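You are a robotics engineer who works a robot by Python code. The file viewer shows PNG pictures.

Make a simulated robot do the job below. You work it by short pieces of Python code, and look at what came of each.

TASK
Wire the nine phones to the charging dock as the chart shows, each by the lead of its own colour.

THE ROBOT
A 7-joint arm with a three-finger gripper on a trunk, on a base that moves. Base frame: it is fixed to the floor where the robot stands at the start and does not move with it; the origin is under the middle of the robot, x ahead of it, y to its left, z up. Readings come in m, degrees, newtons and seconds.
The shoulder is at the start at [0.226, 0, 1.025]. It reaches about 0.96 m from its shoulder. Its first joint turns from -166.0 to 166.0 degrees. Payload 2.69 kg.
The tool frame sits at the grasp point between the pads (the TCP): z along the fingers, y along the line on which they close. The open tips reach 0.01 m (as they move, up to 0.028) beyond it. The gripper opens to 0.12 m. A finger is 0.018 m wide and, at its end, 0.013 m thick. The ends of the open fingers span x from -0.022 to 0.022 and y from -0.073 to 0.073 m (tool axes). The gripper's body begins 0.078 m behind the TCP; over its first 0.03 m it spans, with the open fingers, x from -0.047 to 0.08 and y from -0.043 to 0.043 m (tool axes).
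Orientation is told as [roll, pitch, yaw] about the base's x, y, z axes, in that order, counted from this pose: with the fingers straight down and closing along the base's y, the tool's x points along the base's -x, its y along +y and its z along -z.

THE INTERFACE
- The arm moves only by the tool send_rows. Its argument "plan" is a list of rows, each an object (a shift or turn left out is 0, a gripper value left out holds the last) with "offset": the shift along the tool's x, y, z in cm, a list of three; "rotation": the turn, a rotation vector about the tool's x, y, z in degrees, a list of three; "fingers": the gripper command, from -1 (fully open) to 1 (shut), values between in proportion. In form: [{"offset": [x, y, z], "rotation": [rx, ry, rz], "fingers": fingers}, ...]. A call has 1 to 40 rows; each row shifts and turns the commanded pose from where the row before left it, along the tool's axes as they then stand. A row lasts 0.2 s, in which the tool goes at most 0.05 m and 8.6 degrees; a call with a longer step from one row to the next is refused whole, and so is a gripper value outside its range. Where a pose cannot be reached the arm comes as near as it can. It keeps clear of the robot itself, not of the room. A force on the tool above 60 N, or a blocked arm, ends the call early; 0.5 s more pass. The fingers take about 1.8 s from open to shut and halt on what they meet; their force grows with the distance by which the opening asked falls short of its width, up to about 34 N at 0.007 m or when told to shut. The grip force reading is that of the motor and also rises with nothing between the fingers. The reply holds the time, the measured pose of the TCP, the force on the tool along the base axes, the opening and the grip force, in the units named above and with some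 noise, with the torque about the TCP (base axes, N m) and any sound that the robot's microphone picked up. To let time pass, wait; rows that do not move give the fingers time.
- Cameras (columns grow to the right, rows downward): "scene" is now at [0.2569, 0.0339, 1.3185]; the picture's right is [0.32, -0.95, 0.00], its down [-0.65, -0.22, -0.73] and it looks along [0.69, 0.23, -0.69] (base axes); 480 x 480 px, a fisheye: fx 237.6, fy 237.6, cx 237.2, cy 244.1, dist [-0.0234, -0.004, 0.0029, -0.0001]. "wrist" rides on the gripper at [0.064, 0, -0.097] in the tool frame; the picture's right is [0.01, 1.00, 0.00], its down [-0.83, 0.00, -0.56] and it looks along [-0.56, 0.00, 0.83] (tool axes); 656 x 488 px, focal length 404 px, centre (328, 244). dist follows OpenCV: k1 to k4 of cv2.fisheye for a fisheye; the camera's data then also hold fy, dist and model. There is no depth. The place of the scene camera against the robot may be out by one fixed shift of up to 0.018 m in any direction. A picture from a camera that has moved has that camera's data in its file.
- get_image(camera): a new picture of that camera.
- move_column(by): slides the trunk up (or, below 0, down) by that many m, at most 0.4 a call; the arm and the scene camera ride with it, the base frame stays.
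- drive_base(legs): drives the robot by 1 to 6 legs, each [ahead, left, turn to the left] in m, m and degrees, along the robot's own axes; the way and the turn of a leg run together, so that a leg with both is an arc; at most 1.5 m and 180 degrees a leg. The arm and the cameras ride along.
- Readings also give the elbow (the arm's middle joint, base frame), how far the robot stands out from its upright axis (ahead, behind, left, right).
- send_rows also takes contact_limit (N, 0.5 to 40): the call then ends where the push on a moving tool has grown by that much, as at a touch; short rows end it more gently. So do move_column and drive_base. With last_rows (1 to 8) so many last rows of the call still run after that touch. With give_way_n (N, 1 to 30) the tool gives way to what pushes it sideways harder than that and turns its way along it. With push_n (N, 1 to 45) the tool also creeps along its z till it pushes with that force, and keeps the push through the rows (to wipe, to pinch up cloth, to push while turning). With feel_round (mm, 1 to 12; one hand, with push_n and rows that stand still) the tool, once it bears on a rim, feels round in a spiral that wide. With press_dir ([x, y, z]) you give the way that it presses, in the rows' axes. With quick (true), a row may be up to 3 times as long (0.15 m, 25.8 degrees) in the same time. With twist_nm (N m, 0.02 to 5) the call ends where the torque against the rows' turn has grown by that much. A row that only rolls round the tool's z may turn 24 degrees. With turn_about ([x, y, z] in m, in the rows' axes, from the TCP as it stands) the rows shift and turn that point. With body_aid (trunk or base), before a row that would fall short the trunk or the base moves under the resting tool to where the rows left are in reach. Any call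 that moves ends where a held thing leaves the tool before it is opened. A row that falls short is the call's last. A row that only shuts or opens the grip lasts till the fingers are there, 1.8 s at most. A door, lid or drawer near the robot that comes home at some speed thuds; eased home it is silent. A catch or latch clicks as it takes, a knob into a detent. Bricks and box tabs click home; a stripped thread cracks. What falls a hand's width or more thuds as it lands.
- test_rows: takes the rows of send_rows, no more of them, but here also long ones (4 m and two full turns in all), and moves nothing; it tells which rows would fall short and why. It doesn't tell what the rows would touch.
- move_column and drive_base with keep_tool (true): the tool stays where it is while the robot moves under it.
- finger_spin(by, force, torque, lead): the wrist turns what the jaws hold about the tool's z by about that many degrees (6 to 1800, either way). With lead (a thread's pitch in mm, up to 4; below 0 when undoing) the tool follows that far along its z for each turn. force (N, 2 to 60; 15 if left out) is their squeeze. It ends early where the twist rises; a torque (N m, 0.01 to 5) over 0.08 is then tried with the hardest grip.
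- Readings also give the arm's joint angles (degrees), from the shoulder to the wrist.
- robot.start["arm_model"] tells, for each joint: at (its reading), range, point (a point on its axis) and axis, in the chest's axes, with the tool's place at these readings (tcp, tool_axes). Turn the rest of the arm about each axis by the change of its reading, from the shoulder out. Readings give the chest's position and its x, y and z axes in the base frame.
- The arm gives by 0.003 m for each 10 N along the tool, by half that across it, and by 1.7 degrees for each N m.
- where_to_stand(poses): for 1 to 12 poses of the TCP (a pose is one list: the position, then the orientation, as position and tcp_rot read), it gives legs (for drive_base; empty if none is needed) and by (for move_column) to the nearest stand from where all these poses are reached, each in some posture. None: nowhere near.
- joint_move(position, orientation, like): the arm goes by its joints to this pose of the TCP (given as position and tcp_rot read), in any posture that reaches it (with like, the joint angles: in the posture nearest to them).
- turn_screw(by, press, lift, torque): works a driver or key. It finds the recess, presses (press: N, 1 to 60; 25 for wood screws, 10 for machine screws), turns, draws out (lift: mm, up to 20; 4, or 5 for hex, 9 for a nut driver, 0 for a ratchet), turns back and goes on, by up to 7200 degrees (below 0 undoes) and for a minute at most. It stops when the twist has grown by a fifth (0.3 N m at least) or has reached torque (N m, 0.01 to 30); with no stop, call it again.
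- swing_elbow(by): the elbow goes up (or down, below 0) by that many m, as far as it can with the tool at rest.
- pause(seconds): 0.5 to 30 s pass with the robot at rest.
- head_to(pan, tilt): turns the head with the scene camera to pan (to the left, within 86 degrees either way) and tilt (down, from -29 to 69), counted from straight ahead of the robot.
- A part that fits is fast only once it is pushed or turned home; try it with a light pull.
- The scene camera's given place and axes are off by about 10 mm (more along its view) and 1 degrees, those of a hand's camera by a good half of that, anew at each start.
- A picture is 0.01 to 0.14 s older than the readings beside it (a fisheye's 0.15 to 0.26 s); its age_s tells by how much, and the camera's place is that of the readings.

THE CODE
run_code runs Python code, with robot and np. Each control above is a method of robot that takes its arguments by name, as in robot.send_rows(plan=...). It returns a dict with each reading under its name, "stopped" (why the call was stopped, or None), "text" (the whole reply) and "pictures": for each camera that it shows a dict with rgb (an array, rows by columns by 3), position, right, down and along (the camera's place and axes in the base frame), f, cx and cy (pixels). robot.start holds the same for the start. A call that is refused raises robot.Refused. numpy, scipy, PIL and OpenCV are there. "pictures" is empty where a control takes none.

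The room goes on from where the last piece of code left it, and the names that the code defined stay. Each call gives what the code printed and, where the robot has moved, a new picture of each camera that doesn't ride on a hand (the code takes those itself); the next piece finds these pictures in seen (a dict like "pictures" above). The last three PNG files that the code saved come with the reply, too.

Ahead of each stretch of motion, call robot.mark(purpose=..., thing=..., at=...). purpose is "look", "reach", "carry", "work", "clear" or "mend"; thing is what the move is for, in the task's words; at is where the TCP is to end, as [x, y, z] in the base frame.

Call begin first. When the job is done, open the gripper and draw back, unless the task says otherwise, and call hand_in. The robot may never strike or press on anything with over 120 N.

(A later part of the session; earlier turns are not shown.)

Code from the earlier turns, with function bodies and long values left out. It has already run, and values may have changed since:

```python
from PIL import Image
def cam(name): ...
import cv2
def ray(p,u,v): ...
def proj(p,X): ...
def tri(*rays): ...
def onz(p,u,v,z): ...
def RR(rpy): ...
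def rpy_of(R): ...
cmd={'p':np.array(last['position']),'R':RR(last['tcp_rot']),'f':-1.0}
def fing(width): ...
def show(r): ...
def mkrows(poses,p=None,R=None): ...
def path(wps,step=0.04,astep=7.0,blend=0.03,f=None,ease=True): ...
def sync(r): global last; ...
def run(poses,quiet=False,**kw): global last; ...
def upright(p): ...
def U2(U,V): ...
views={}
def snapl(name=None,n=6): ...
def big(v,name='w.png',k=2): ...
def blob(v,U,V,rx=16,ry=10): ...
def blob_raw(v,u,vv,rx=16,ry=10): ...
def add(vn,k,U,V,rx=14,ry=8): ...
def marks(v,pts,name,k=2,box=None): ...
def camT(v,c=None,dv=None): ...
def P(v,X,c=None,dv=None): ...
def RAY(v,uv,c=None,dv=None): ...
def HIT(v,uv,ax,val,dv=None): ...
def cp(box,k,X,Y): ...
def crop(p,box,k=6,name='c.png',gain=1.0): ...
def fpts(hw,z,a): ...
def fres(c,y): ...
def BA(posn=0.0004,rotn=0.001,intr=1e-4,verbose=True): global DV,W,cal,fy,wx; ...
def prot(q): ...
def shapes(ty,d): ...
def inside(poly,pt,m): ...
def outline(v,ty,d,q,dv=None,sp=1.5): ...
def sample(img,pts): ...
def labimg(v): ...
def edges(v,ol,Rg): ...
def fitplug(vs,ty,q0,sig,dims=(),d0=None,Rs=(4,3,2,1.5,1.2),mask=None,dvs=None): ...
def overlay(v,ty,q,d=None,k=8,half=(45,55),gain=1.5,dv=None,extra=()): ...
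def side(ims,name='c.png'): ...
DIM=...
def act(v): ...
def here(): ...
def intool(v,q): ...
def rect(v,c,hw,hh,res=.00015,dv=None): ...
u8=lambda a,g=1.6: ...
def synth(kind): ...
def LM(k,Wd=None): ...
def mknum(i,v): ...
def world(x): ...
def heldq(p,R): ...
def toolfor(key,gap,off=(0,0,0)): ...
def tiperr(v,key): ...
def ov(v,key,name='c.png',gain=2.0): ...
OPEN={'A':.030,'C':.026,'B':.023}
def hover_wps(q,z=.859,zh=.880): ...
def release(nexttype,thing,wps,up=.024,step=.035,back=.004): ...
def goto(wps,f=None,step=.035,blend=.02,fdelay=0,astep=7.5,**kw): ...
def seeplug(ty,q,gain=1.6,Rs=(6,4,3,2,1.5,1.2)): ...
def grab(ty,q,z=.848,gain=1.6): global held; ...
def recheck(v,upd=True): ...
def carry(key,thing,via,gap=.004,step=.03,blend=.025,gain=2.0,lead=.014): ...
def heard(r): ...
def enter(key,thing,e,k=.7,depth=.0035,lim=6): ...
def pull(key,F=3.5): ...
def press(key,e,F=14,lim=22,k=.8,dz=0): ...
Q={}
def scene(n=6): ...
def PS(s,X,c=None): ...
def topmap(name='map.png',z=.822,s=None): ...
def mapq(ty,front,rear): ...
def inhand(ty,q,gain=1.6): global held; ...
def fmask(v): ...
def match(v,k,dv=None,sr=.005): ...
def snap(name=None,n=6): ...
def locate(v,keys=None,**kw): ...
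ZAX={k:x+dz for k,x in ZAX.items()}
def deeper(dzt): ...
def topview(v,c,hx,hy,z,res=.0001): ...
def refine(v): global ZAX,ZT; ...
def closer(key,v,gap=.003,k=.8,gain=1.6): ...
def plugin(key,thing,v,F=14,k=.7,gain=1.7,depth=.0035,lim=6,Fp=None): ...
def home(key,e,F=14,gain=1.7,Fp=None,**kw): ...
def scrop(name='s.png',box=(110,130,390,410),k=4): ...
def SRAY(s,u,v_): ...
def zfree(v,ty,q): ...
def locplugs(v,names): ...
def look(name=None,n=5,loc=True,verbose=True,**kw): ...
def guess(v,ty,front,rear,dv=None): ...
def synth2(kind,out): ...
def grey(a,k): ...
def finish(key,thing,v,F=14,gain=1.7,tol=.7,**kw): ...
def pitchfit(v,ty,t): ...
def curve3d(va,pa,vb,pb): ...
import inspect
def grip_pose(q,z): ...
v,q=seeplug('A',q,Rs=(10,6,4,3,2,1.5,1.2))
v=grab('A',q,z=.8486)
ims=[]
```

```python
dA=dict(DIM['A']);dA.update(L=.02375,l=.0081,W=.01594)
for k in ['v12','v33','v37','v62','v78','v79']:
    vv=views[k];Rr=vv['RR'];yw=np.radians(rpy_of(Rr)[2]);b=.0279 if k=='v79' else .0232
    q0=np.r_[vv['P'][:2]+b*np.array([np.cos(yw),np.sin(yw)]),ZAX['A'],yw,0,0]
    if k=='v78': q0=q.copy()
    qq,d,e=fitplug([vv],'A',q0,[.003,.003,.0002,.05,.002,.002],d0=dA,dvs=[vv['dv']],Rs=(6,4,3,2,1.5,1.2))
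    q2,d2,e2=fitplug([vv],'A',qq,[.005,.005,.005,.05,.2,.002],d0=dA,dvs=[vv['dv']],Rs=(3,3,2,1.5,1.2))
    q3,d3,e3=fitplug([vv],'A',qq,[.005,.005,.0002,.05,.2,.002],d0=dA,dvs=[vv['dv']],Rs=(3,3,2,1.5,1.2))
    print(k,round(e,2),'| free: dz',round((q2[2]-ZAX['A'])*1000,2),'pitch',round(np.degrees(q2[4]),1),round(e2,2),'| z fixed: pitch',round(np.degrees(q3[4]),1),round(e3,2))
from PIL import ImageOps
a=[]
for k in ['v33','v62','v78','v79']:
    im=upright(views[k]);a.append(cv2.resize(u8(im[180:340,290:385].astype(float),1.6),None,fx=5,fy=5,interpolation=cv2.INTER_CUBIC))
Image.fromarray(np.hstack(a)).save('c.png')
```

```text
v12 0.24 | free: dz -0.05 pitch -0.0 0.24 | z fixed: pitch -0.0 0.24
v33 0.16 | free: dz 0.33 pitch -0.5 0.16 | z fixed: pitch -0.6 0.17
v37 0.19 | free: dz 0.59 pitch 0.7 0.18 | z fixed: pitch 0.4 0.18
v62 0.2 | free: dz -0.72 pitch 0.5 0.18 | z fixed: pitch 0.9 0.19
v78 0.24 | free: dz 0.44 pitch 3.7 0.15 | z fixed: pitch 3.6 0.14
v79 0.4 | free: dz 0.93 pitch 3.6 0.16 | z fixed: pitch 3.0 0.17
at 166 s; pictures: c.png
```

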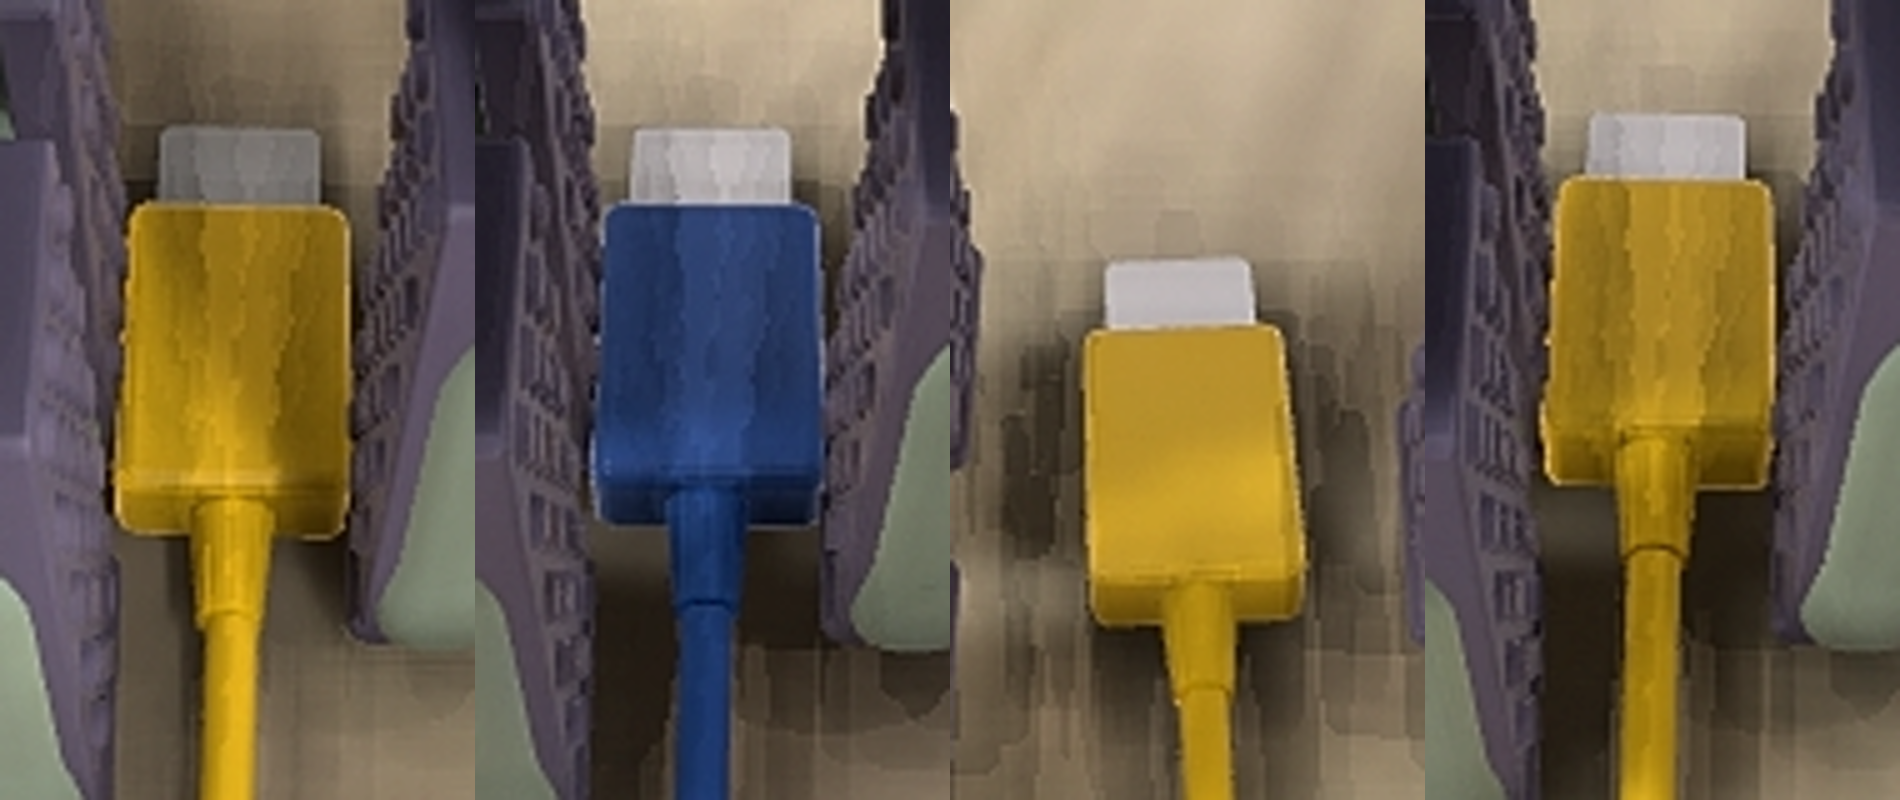

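```python
vv=views['v79'];qq=q3.copy();qq[4]=np.radians(3.0);qq[5]=0;qq[2]=ZAX['A']+.0003
qq,d,e=fitplug([vv],'A',qq,[.003,.003,.0001,.05,.001,.001],d0=dA,dvs=[vv['dv']],Rs=(3,2,1.5,1.2))
qq[3]=np.radians(rpy_of(vv['RR'])[2]-.8)
held={'ty':'A','t':vv['RR'].T@(qq[:3]-vv['P']),'R':vv['RR'].T@prot(np.r_[qq[:5],0])}
print(held,e)
p6,R6=toolfor('6',.003);print(p6,rpy_of(R6))
robot.mark(purpose='carry',thing='dock plug of the yellow lead, to port 6',at=[float(x) for x in p6])
r=goto([((.722,.207,.878),[0,-3,108]),((.77,.195,.935),[0,-4,65]),((.81,.178,.955),[0,-6,15]),((.835,.172,.953),R6)],blend=.03,step=.035)
v=look();tiperr(v,'6');big(v,'w1.png');scrop()
```

```text
{'ty': 'A', 't': array([-0.0272, -0.0003,  0.0277]), 'R': array([[-0.9947, -0.0139, -0.1022],
       [-0.0135,  0.9999, -0.0049],
       [ 0.1023, -0.0034, -0.9947]])} 0.17098713547000233
[0.8637 0.1609 0.8714] [-0.2798 -5.8677  0.9447]
t 169.7 p [0.8347, 0.1725, 0.9518] rot [-0.5, -5.6, 1.2] F [0.7, -0.3, -0.6] T [0.02, -0.02, 0.01] w 0.0164 33.5 stop None
v80 tool [0.8352 0.1725 0.9516] [-0.46 -5.59  1.17] minus cmd [ 0.2  0.5 -1.4] dv [-1.   0.9 -0.6] ['2', '8', '9', 'black', 'n2', 'n4', 'n8', 'n9']
tip - socket mm [-31.61  11.66  80.03] plug ypr [ 0.35  0.27 -0.18]
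at 170 s; pictures: scene, w1.png, s.png
```

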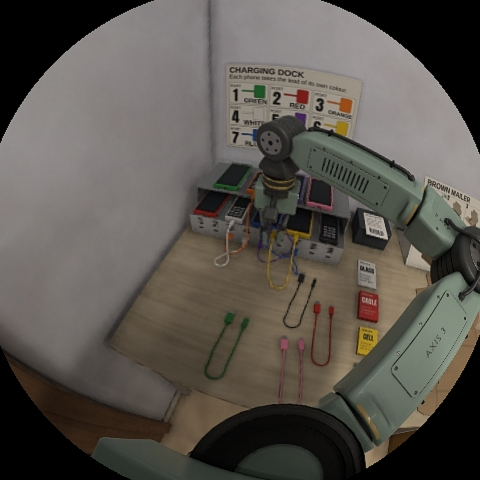

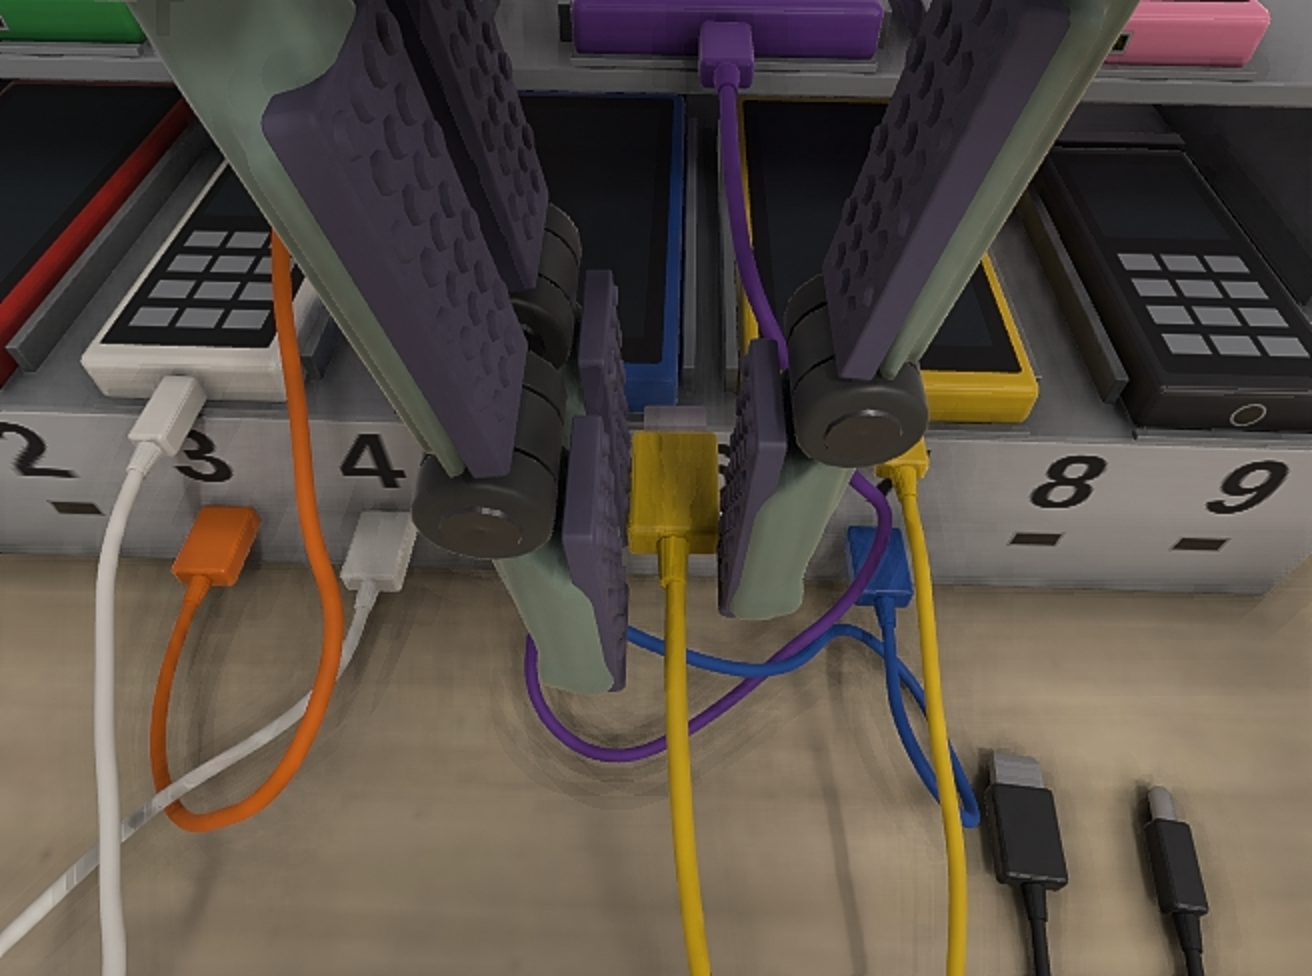

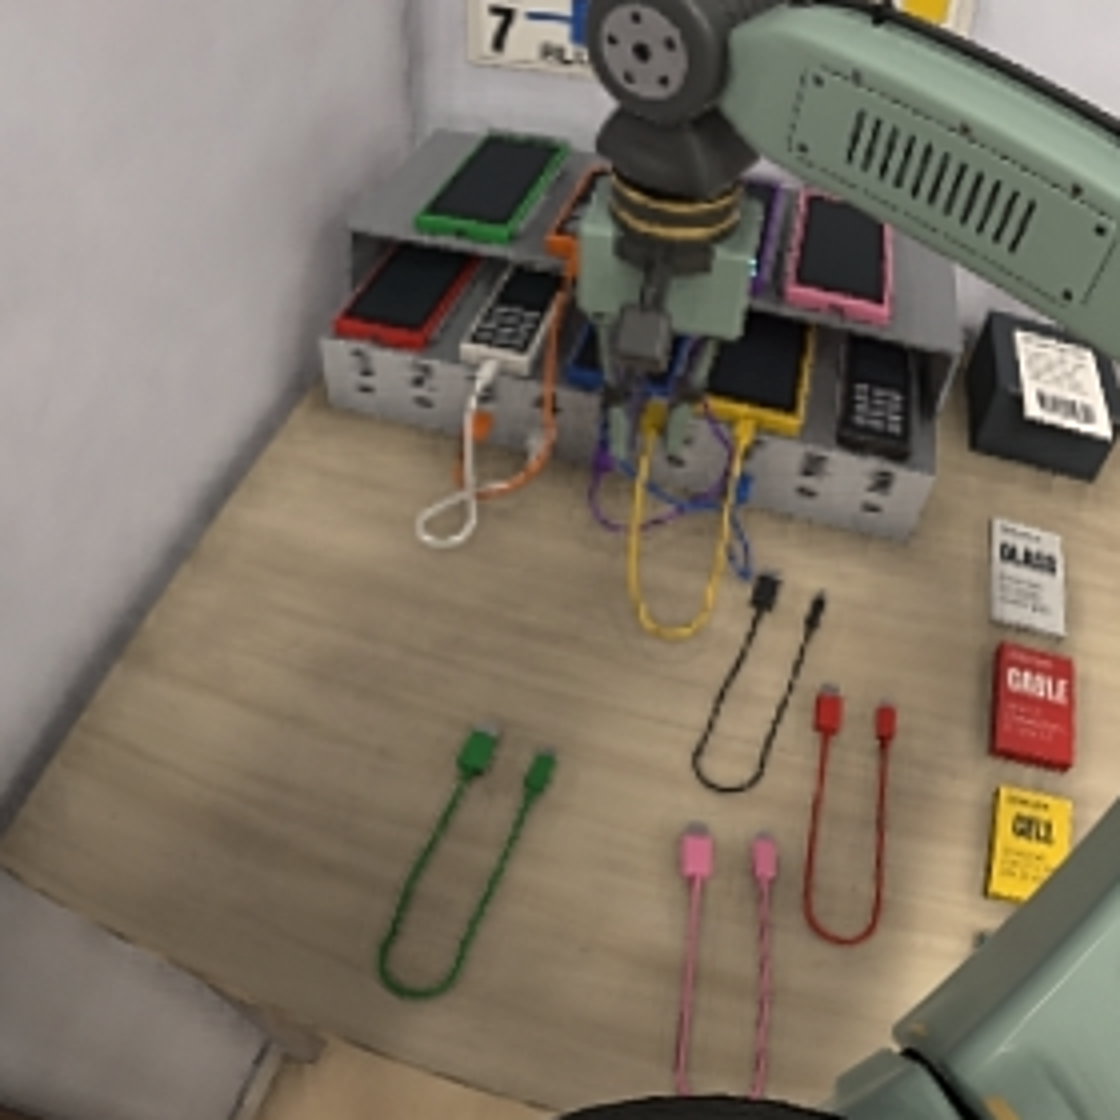

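```python
recheck(v)
p6,R6=toolfor('6',.0035)
robot.mark(purpose='carry',thing='dock plug of the yellow lead, to port 6',at=[float(x) for x in p6])
ps=path([((.858,.171,.940),R6),((.8605,.167,.897),R6),(p6+[-.002,.0005,.003],R6),(p6,R6)],step=.018,blend=.015)
r=run(ps+[ps[-1]])
v=look();tiperr(v,'6');recheck(v);big(v,'w1.png');ov(v,'6',gain=2.0)
```

```text
in-hand shift mm [ 0.06  0.22 -0.01] yaw 0.76 res 0.2
t 171.5 p [0.864, 0.1605, 0.8728] rot [-0.2, -6.0, 0.6] F [-0.4, 0.2, 0.6] T [0.01, 0.04, 0.01] w 0.0164 33.9 stop None
v81 tool [0.865  0.1616 0.8727] [-0.2  -6.09  0.66] minus cmd [1.8 0.8 1.2] dv [0.4 0.2 0.8] ['8', 'n4', 'n6', 'n8']
tip - socket mm [-1.63  0.62  1.39] plug ypr [-0.13 -0.22  0.09]
in-hand shift mm [-0.03  0.12  0.02] yaw 0.26 res 0.18
at 172 s; pictures: scene, w1.png, c.png
```

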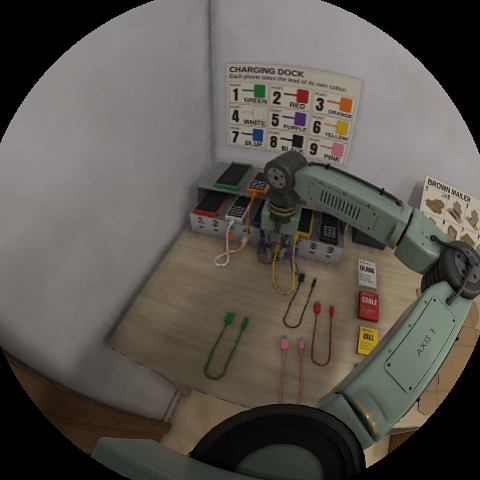

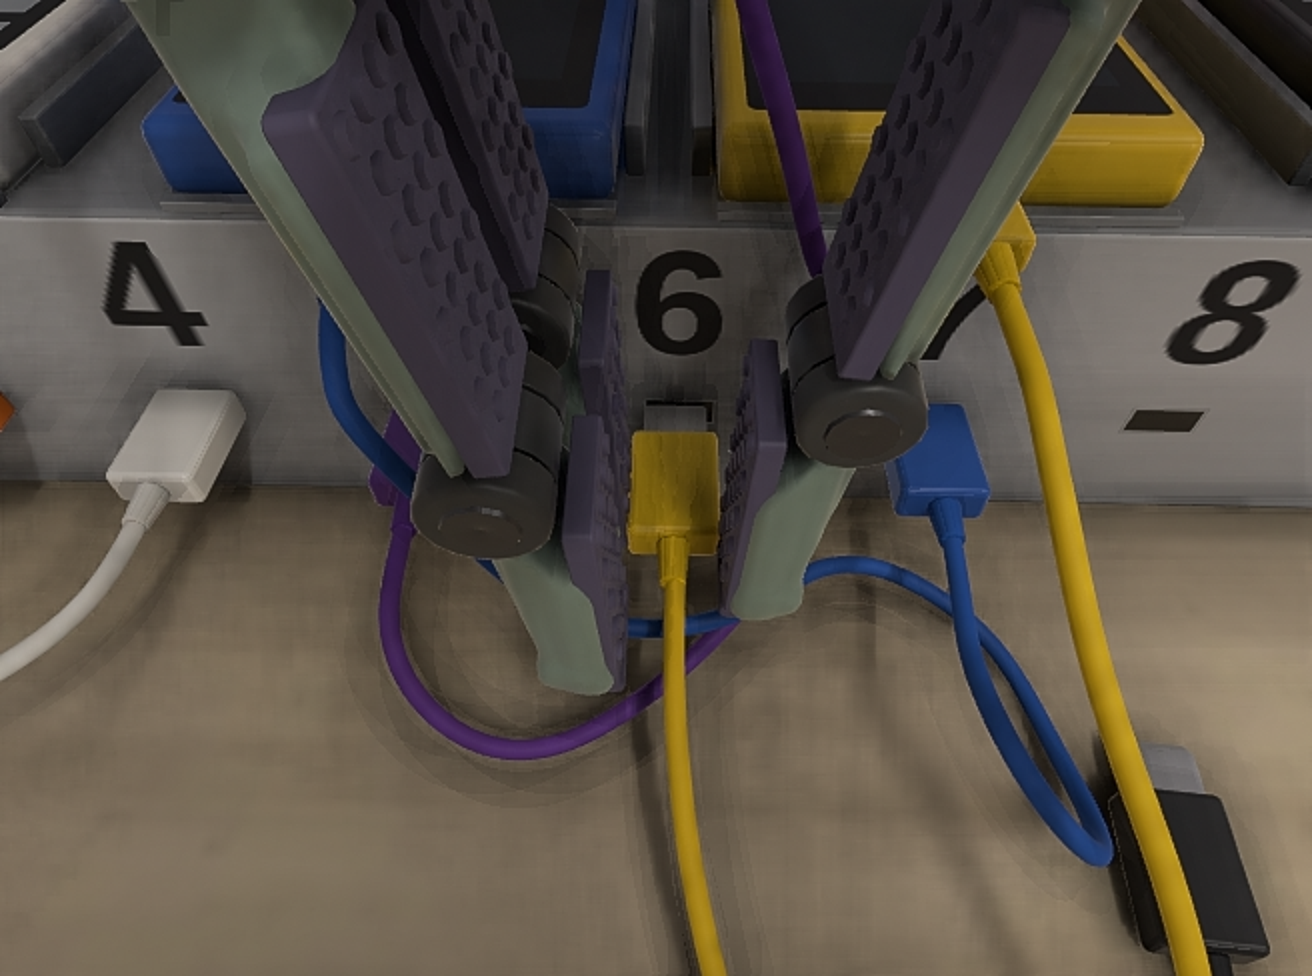

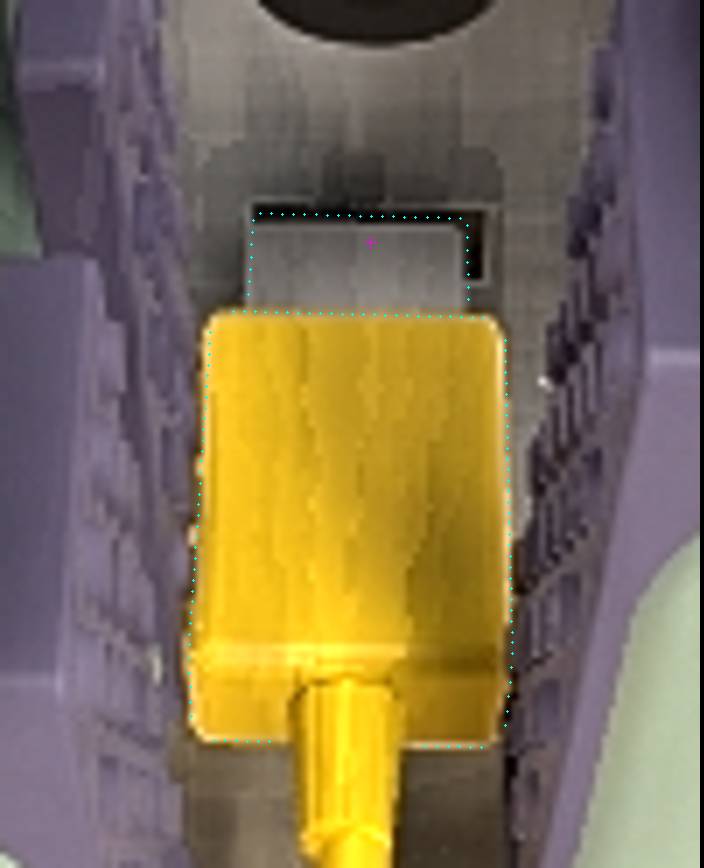

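```python
def closer(key,v,gap=.002,k=.8,gain=1.6):
    e=tiperr(v,key)/1000;p=cmd['p']-np.array([min(e[0]+gap,0),k*e[1],k*e[2]]);R=cmd['R']
    d=np.linalg.norm(p-cmd['p'])
    ps=path([(p,R)],step=.005) if d>.003 else [(p,R,None)]
    run(ps+[ps[-1]])
    v=look();tiperr(v,key);ov(v,key,gain=gain);return v
held['t'][1]+=.00012
v,e=finish('6','dock plug of the yellow lead, into port 6',v,F=14)
big(v,'w1.png')
```

```text
tip - socket mm [-1.63  0.74  1.39] plug ypr [-0.13 -0.22  0.09]
tip - socket mm [-1.63  0.74  1.39] plug ypr [-0.13 -0.22  0.09]
t 172.1 p [0.863, 0.1603, 0.8715] rot [-0.2, -6.1, 0.7] F [-0.6, 0.6, 0.9] T [0.0, 0.03, -0.01] w 0.0164 33.9 stop None
v82 tool [0.8646 0.1611 0.8713] [-0.18 -6.11  0.64] minus cmd [-0.4 -0.  -0.4] dv [ 1.1 -0.2 -0.4] ['6', '8', 'n4', 'n6', 'n8']
tip - socket mm [-2.01  0.15  0.03] plug ypr [-0.16 -0.24  0.1 ]
tip - socket mm [-2.01  0.15  0.03] plug ypr [-0.16 -0.24  0.1 ]
tip - socket mm [-2.01  0.15  0.03] plug ypr [-0.16 -0.24  0.1 ]
t 173.3 p [0.8681, 0.1612, 0.8713] rot [-0.2, -5.7, 0.6] F [-3.9, 0.1, 0.4] T [0.02, 0.09, 0.03] w 0.0164 33.7 stop None
[]
v83 tool [0.8685 0.1612 0.8709] [-0.16 -5.8   0.69] minus cmd [-2.1  0.2 -0.3] dv [0.  0.8 0.3] ['8', 'n4', 'n6', 'n8']
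tip - socket mm [ 1.74  0.33 -0.53] plug ypr [-0.1   0.06  0.12]
t 174.4 p [0.8754, 0.1614, 0.8731] rot [-0.2, -5.2, 0.7] F [-16.1, -2.7, 3.5] T [-0.06, 0.3, -0.08] w 0.0164 33.8 stop None
['heard: snap'] None
v84 tool [0.8758 0.1609 0.8715] [-0.22 -5.03  0.81] minus cmd [-3.7 -0.   0.5] dv [ 1.6 -0.3 -0. ] ['8', 'n4', 'n6', 'n8']
tip - socket mm [ 8.74  0.1  -0.51] plug ypr [0.01 0.84 0.05]
t 175.3 p [0.8754, 0.1611, 0.8719] rot [0.1, -6.1, 0.8] F [2.8, 1.8, 1.6] T [0.05, -0.09, 0.03] w 0.0164 33.8 stop None
[] [1.44, 0.91, 1.66]
v85 tool [0.8754 0.1608 0.8708] [ 0.07 -6.17  0.85] minus cmd [ 7.5 -0.2 -0.7] dv [ 1.3 -0.7 -0.4] ['8', 'n4', 'n6', 'n8']
tip - socket mm [ 8.85  0.11 -0.41] plug ypr [ 0.08 -0.3   0.35]
HOME
at 175 s; pictures: scene, c.png, w1.png
```

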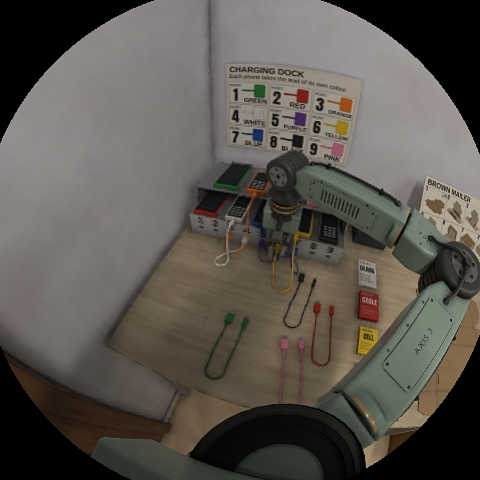

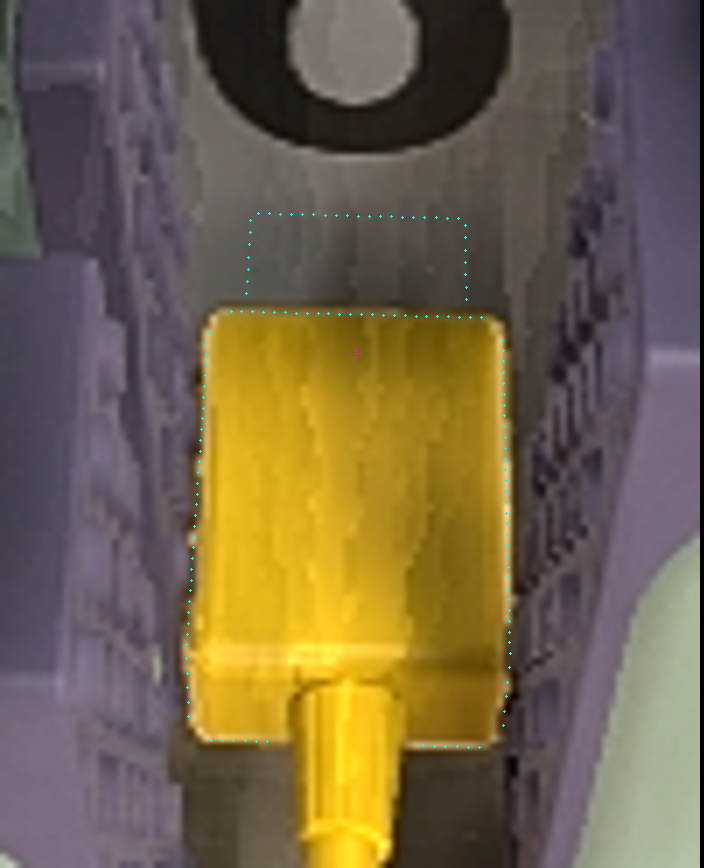

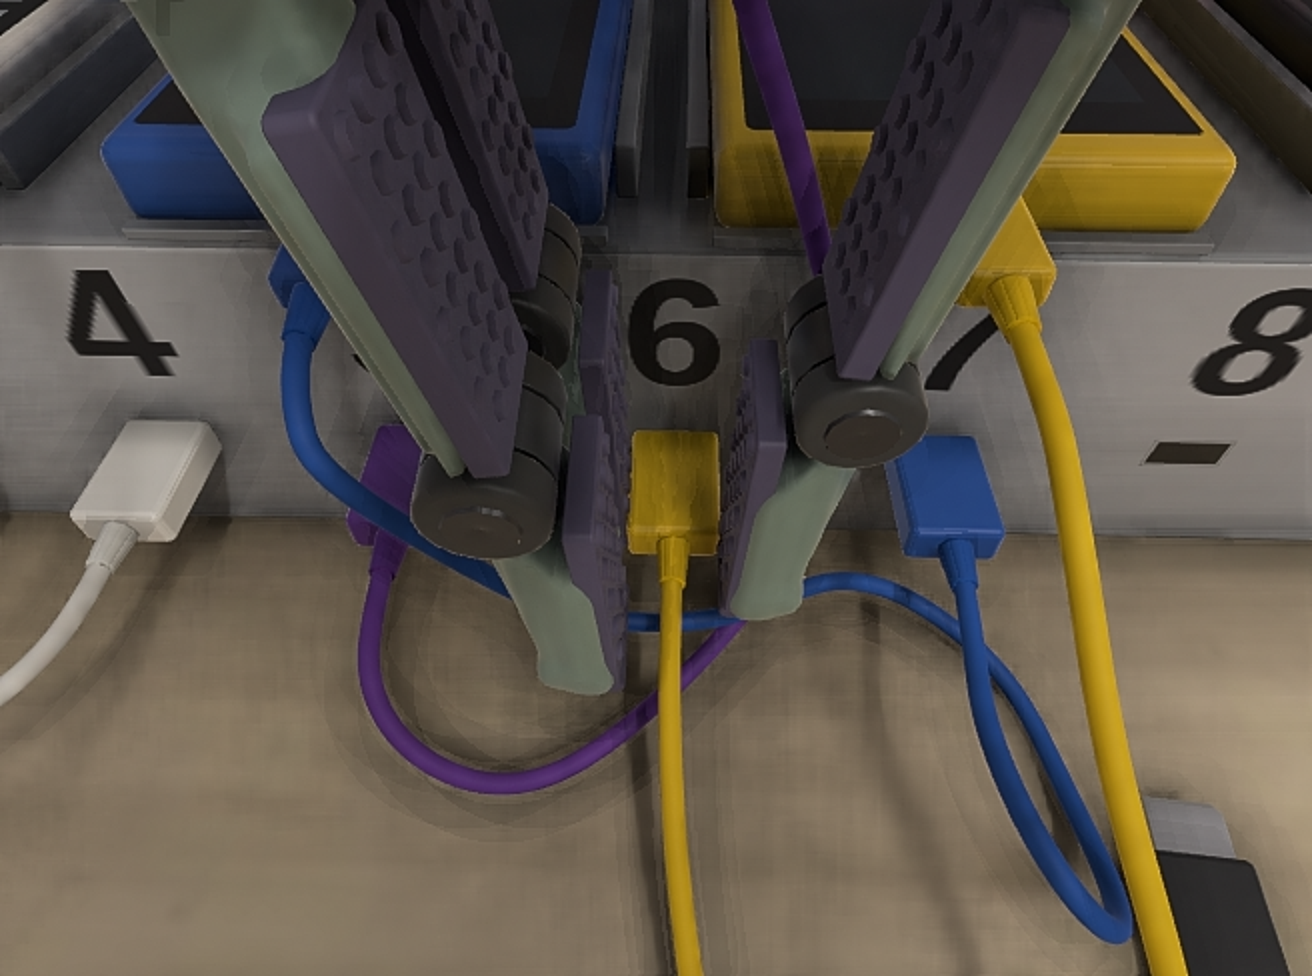

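```python
PITCH=0.0; BACK=.0238
def release(nexttype,thing,wps,up=.024,step=.035,back=.004,gap=.011):
    robot.mark(purpose='clear',thing=thing,at=[float(x) for x in cmd['p']+[-back,0,up]])
    run([(cmd['p'],cmd['R'],fing(DIM[held['ty']]['W']+gap))],quiet=True)
    return [(cmd['p']+[-back,0,up],None)]+wps
q=Q['grA'].copy();q[2]=ZAX['A'];q[4:]=0;q[0]+=.001
g,R=grip_pose(q,.862)
wps=release('A','yellow lead',[((.848,.166,.942),None),((.76,.20,.945),R),(g+[0,0,.025],R),(g,R)],up=.022,back=.012,gap=.007)
robot.mark(purpose='reach',thing='dock plug of the green lead',at=[float(x) for x in grip_pose(q,.8484)[0]])
r=goto(wps,f=fing(OPEN['A']),fdelay=5,blend=.03,step=.04)
v,q=seeplug('A',q); scrop()
```

```text
t 178.3 p [0.6434, 0.2179, 0.8624] rot [-0.1, 0.3, -1.9] F [0.1, -0.1, 1.0] T [-0.01, -0.02, -0.03] w 0.0299 0.2 stop None
no landmarks
v86 tool [0.6429 0.2183 0.8621] [-0.11  0.17 -1.89] minus cmd [-2.1 -1.   0.1] dv [ 0.   0.  -0.1] []
plug [ 0.6695  0.2194  0.8226 -0.0426  0.0011  0.    ] yaw -2.4 res 0.27 moved [0.7 0.8 0.5]
at 178 s; pictures: scene, w1.png, c.png, s.png
```

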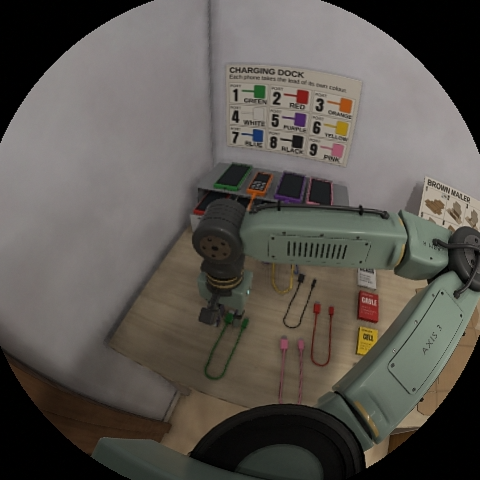

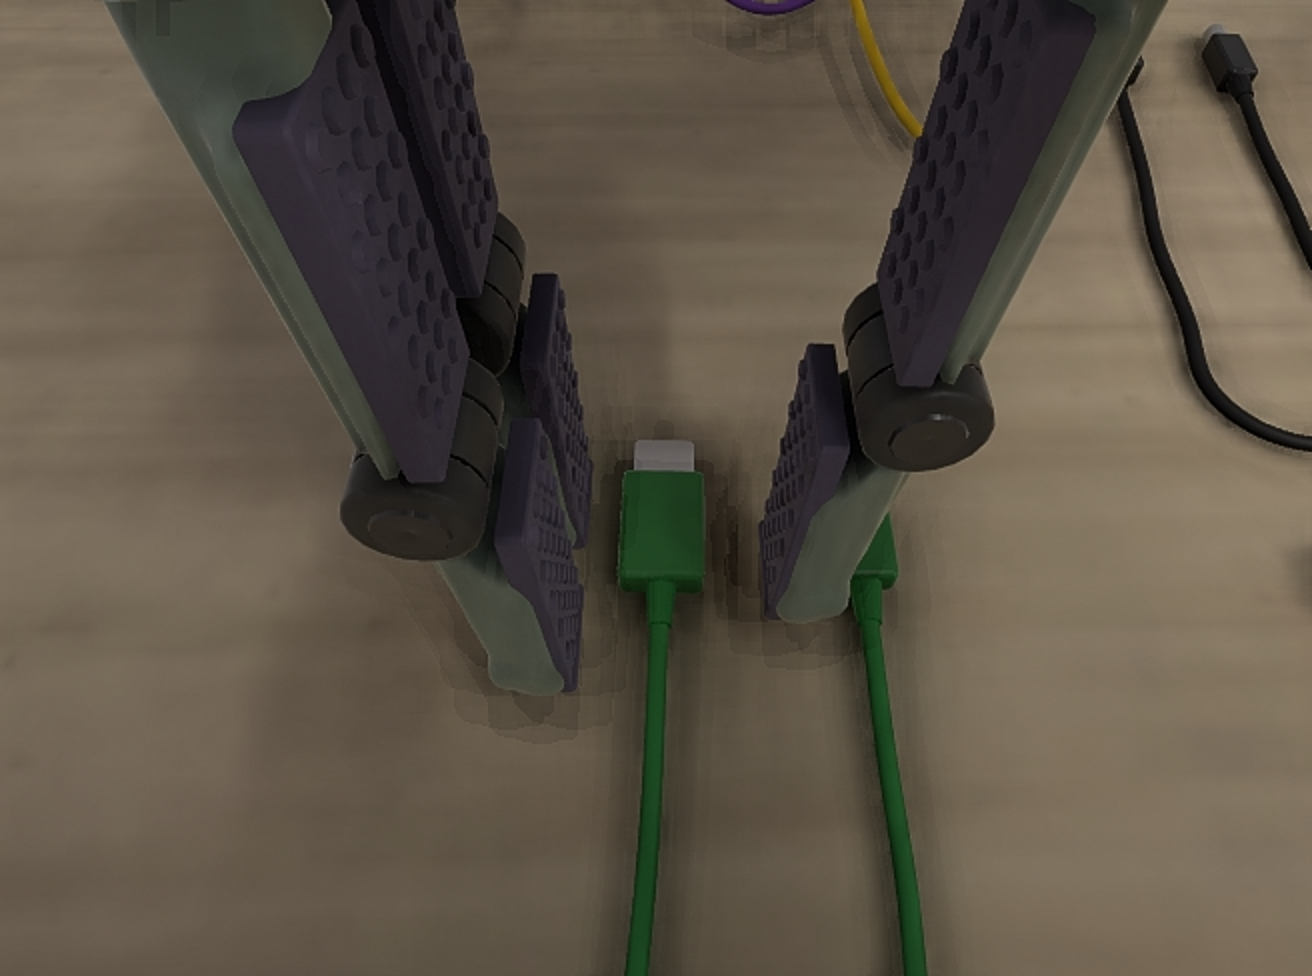

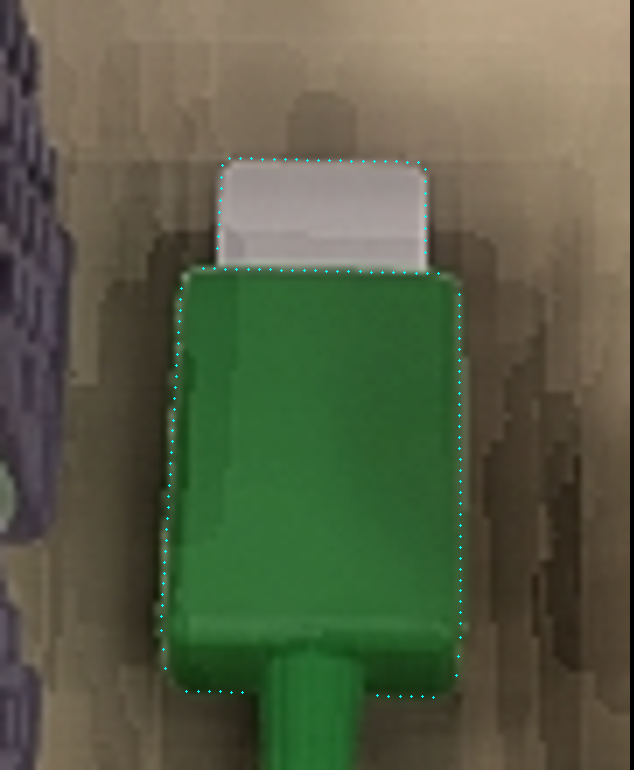

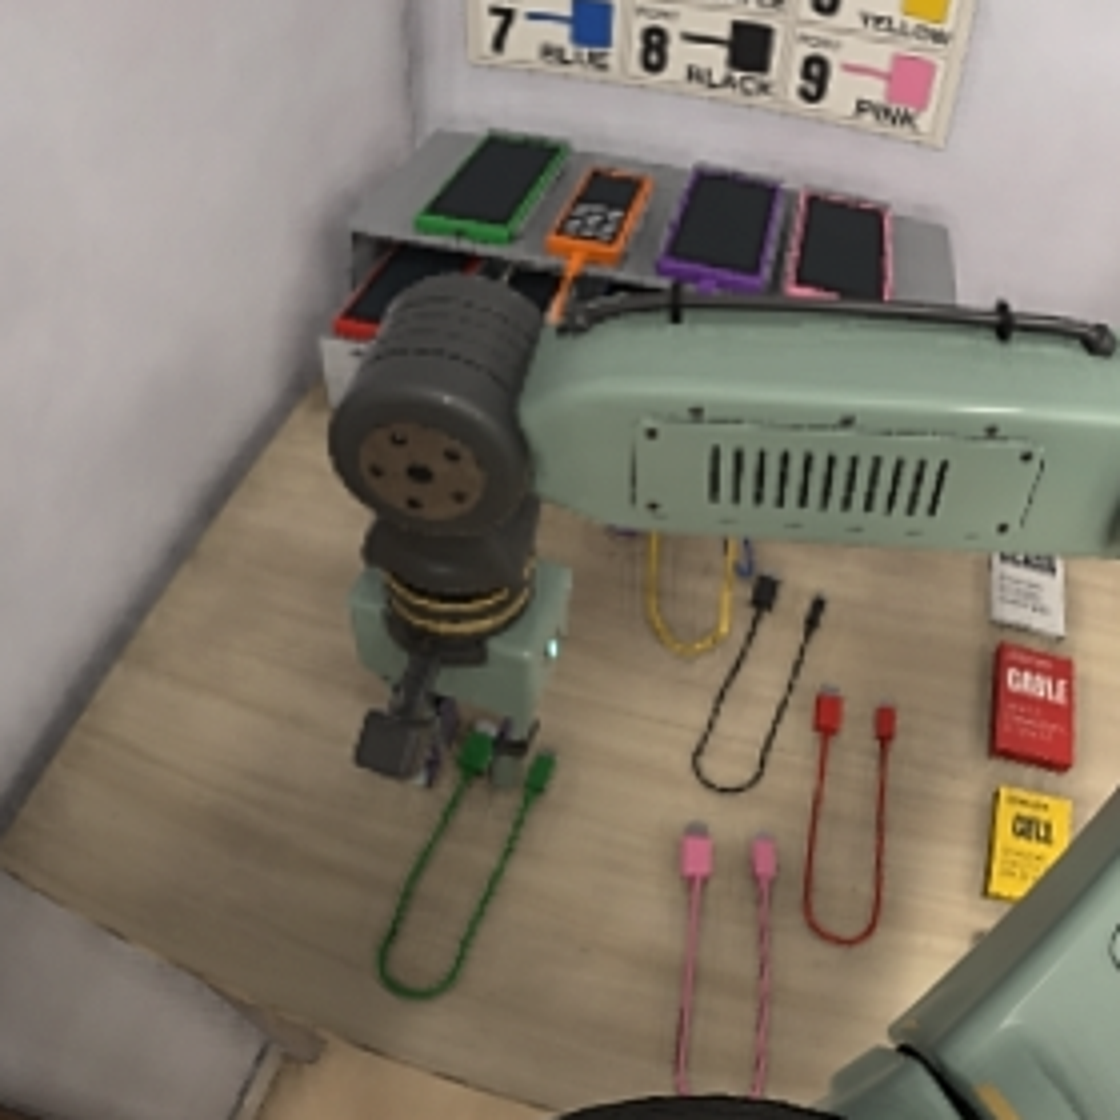

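```python
v=grab('A',q,z=.8484)
def fitfree(vv,ty,qq,d0=None):
    q2,d2,e2=fitplug([vv],ty,qq,[.005,.005,.005,.05,.2,.002],d0=d0,dvs=[vv['dv']],Rs=(3,3,2,1.5,1.2))
    print('free: dz',round((q2[2]-ZAX[ty])*1000,2),'pitch',round(np.degrees(q2[4]),1),round(e2,2));return q2
fitfree(v,'A',heldq(v['P'],v['RR']),dA)
big(views['v34'],'w1.png');big(views['v35'],'w2.png')
for yaw in(-95,-105,-115,-125):
    p=np.array([.66,.27,.85]);rows=mkrows([(p+[0,0,.05],RR([0,0,yaw/2]),None),(p,RR([0,0,yaw]),None)])
    print(yaw,robot.test_rows(plan=rows)['text'][:200])
```

```text
t 179.7 p [0.6448, 0.2202, 0.8478] rot [0.0, 0.2, -2.3] F [0.1, -0.6, 0.6] T [0.02, -0.02, -0.02] w 0.0299 0.1 stop None
t 180.6 p [0.6447, 0.2202, 0.8478] rot [0.1, 0.0, -2.3] F [0.1, -0.4, 1.1] T [0.02, -0.04, -0.01] w 0.016 33.5 stop None
no landmarks
v87 tool [0.645  0.2207 0.8482] [ 0.01  0.01 -2.37] minus cmd [-0.6  0.3 -0.2] dv [0.  0.  0.4] []
gripped [ 0.6694  0.2195  0.8224 -0.0539  0.0029 -0.0003] shift mm [-0.01  0.11 -0.23] in tool [-0.0244 -0.0002  0.0258] yaw -0.71 res 0.3 w 0.016
free: dz 0.49 pitch -0.5 0.22
-95 would fall short: row 2 (row 2: joint 2, 7 at its end (1 is at the shoulder); short by 0.016 m and 15.0 degrees; another posture of the arm reaches the last pose; with body_aid the robot looks for a p
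-105 would fall short: row 2 (row 2: joint 2, 7 at its end (1 is at the shoulder); short by 0.023 m and 24.0 degrees; another posture of the arm reaches the last pose; with body_aid the robot looks for a p
-115 would fall short: row 2 (row 2: joint 2, 7 at its end (1 is at the shoulder); short by 0.03 m and 34.0 degrees; another posture of the arm reaches the last pose; with body_aid the robot looks for a pl
-125 would fall short: row 2 (row 2: joint 2, 7 at its end (1 is at the shoulder); short by 0.035 m and 44.0 degrees; another posture of the arm reaches the last pose; with body_aid the robot looks for a p
at 181 s; pictures: scene, c.png, w1.png, w2.png
```

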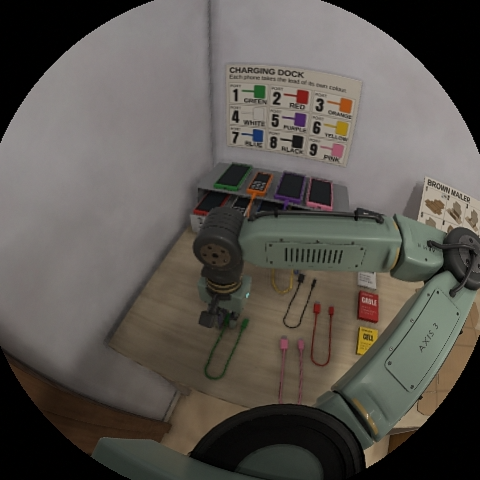

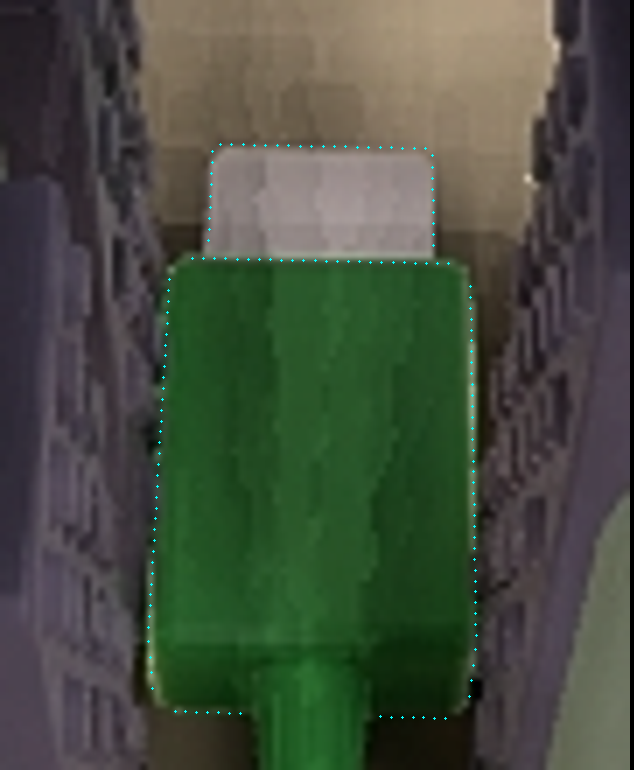

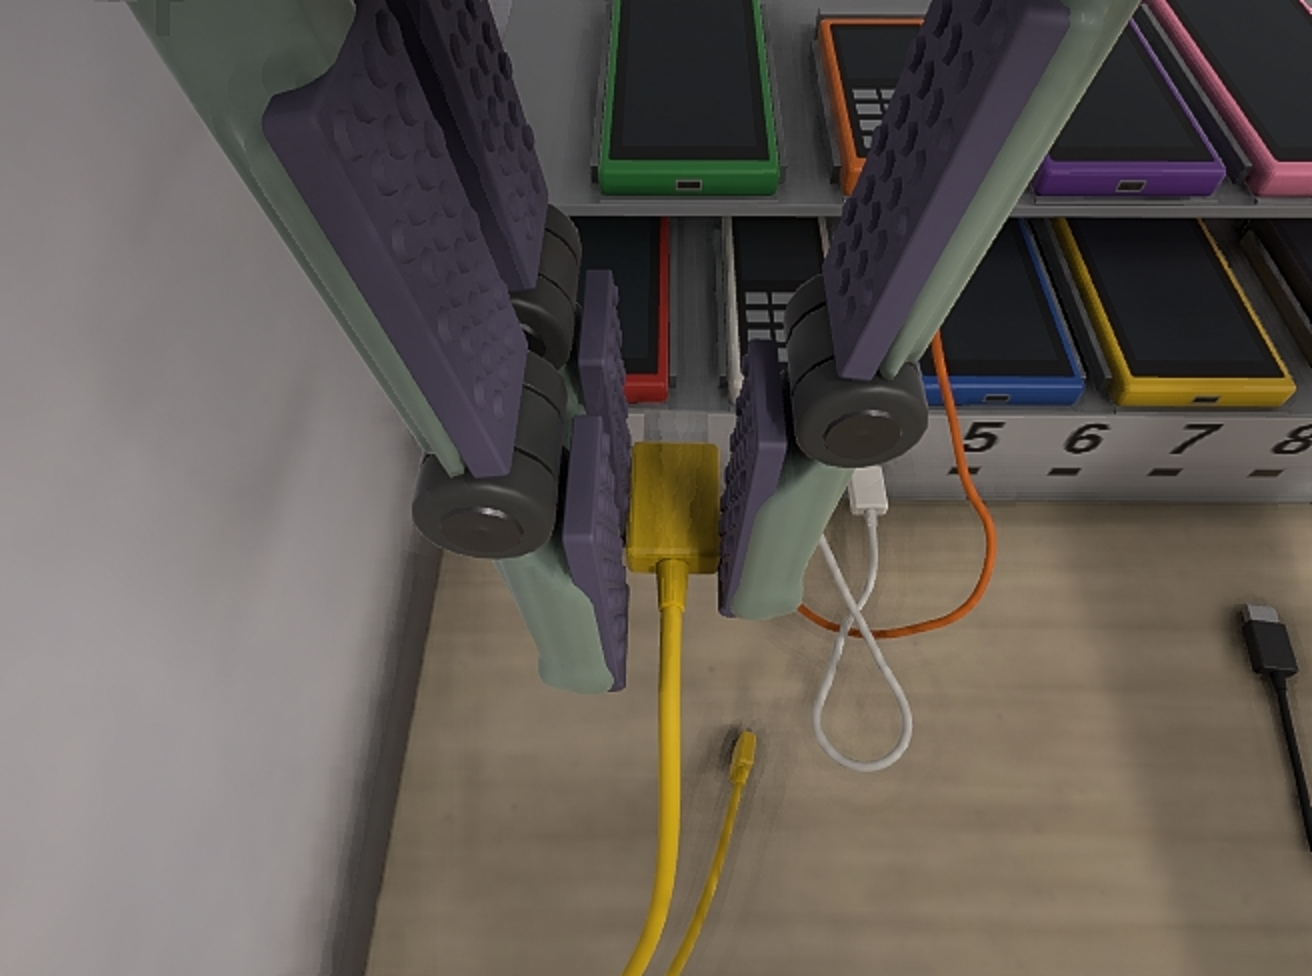

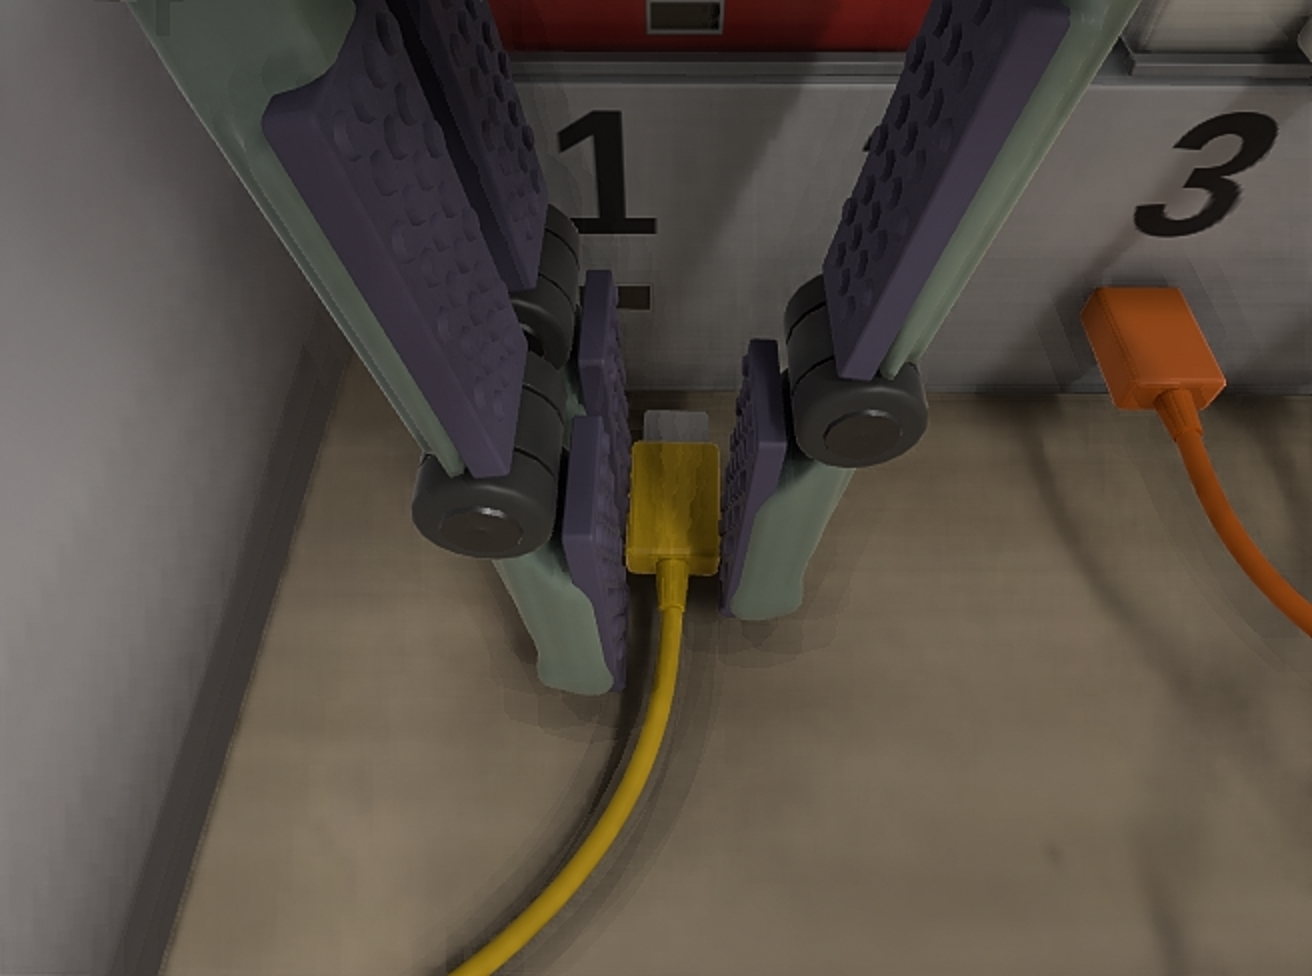

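```python
vv=views['v35'];print([HIT(vv,U2(*u),2,.818,vv['dv']).round(4) for u in[(355,355),(160,972)]])
p1,R1=toolfor('1',.004);print(p1,rpy_of(R1))
robot.mark(purpose='carry',thing='dock plug of the green lead, to port 1',at=[float(x) for x in p1])
r=goto([((.65,.222,.92),None),((.69,.225,1.08),R1),((.715,.24,1.172),R1),((.785,.325,1.165),R1)],blend=.04,step=.04)
import time;time.sleep(1.0)
v=look();big(v,'w1.png');scrop();s=scene();Image.fromarray(s['rgb']).resize((960,960),Image.BICUBIC).save('s2.png')
```

```text
[array([0.9164, 0.4622, 0.818 ]), array([0.7962, 0.4632, 0.818 ])]
[0.8676 0.4015 0.8724] [0.0114 0.0081 0.8556]
t 183.6 p [0.7852, 0.3269, 1.1668] rot [-0.1, 0.1, 0.6] F [-0.2, -0.1, 1.0] T [0.0, -0.01, -0.01] w 0.016 34.0 stop None
v88 tool [0.7856 0.3257 1.1651] [-0.11  0.06  0.53] minus cmd [0.6 0.7 0.1] dv [-1.1 -0.8  0.9] ['8', '9', 'pink', 'n9']
at 186 s; pictures: scene, w1.png, s.png, s2.png
```

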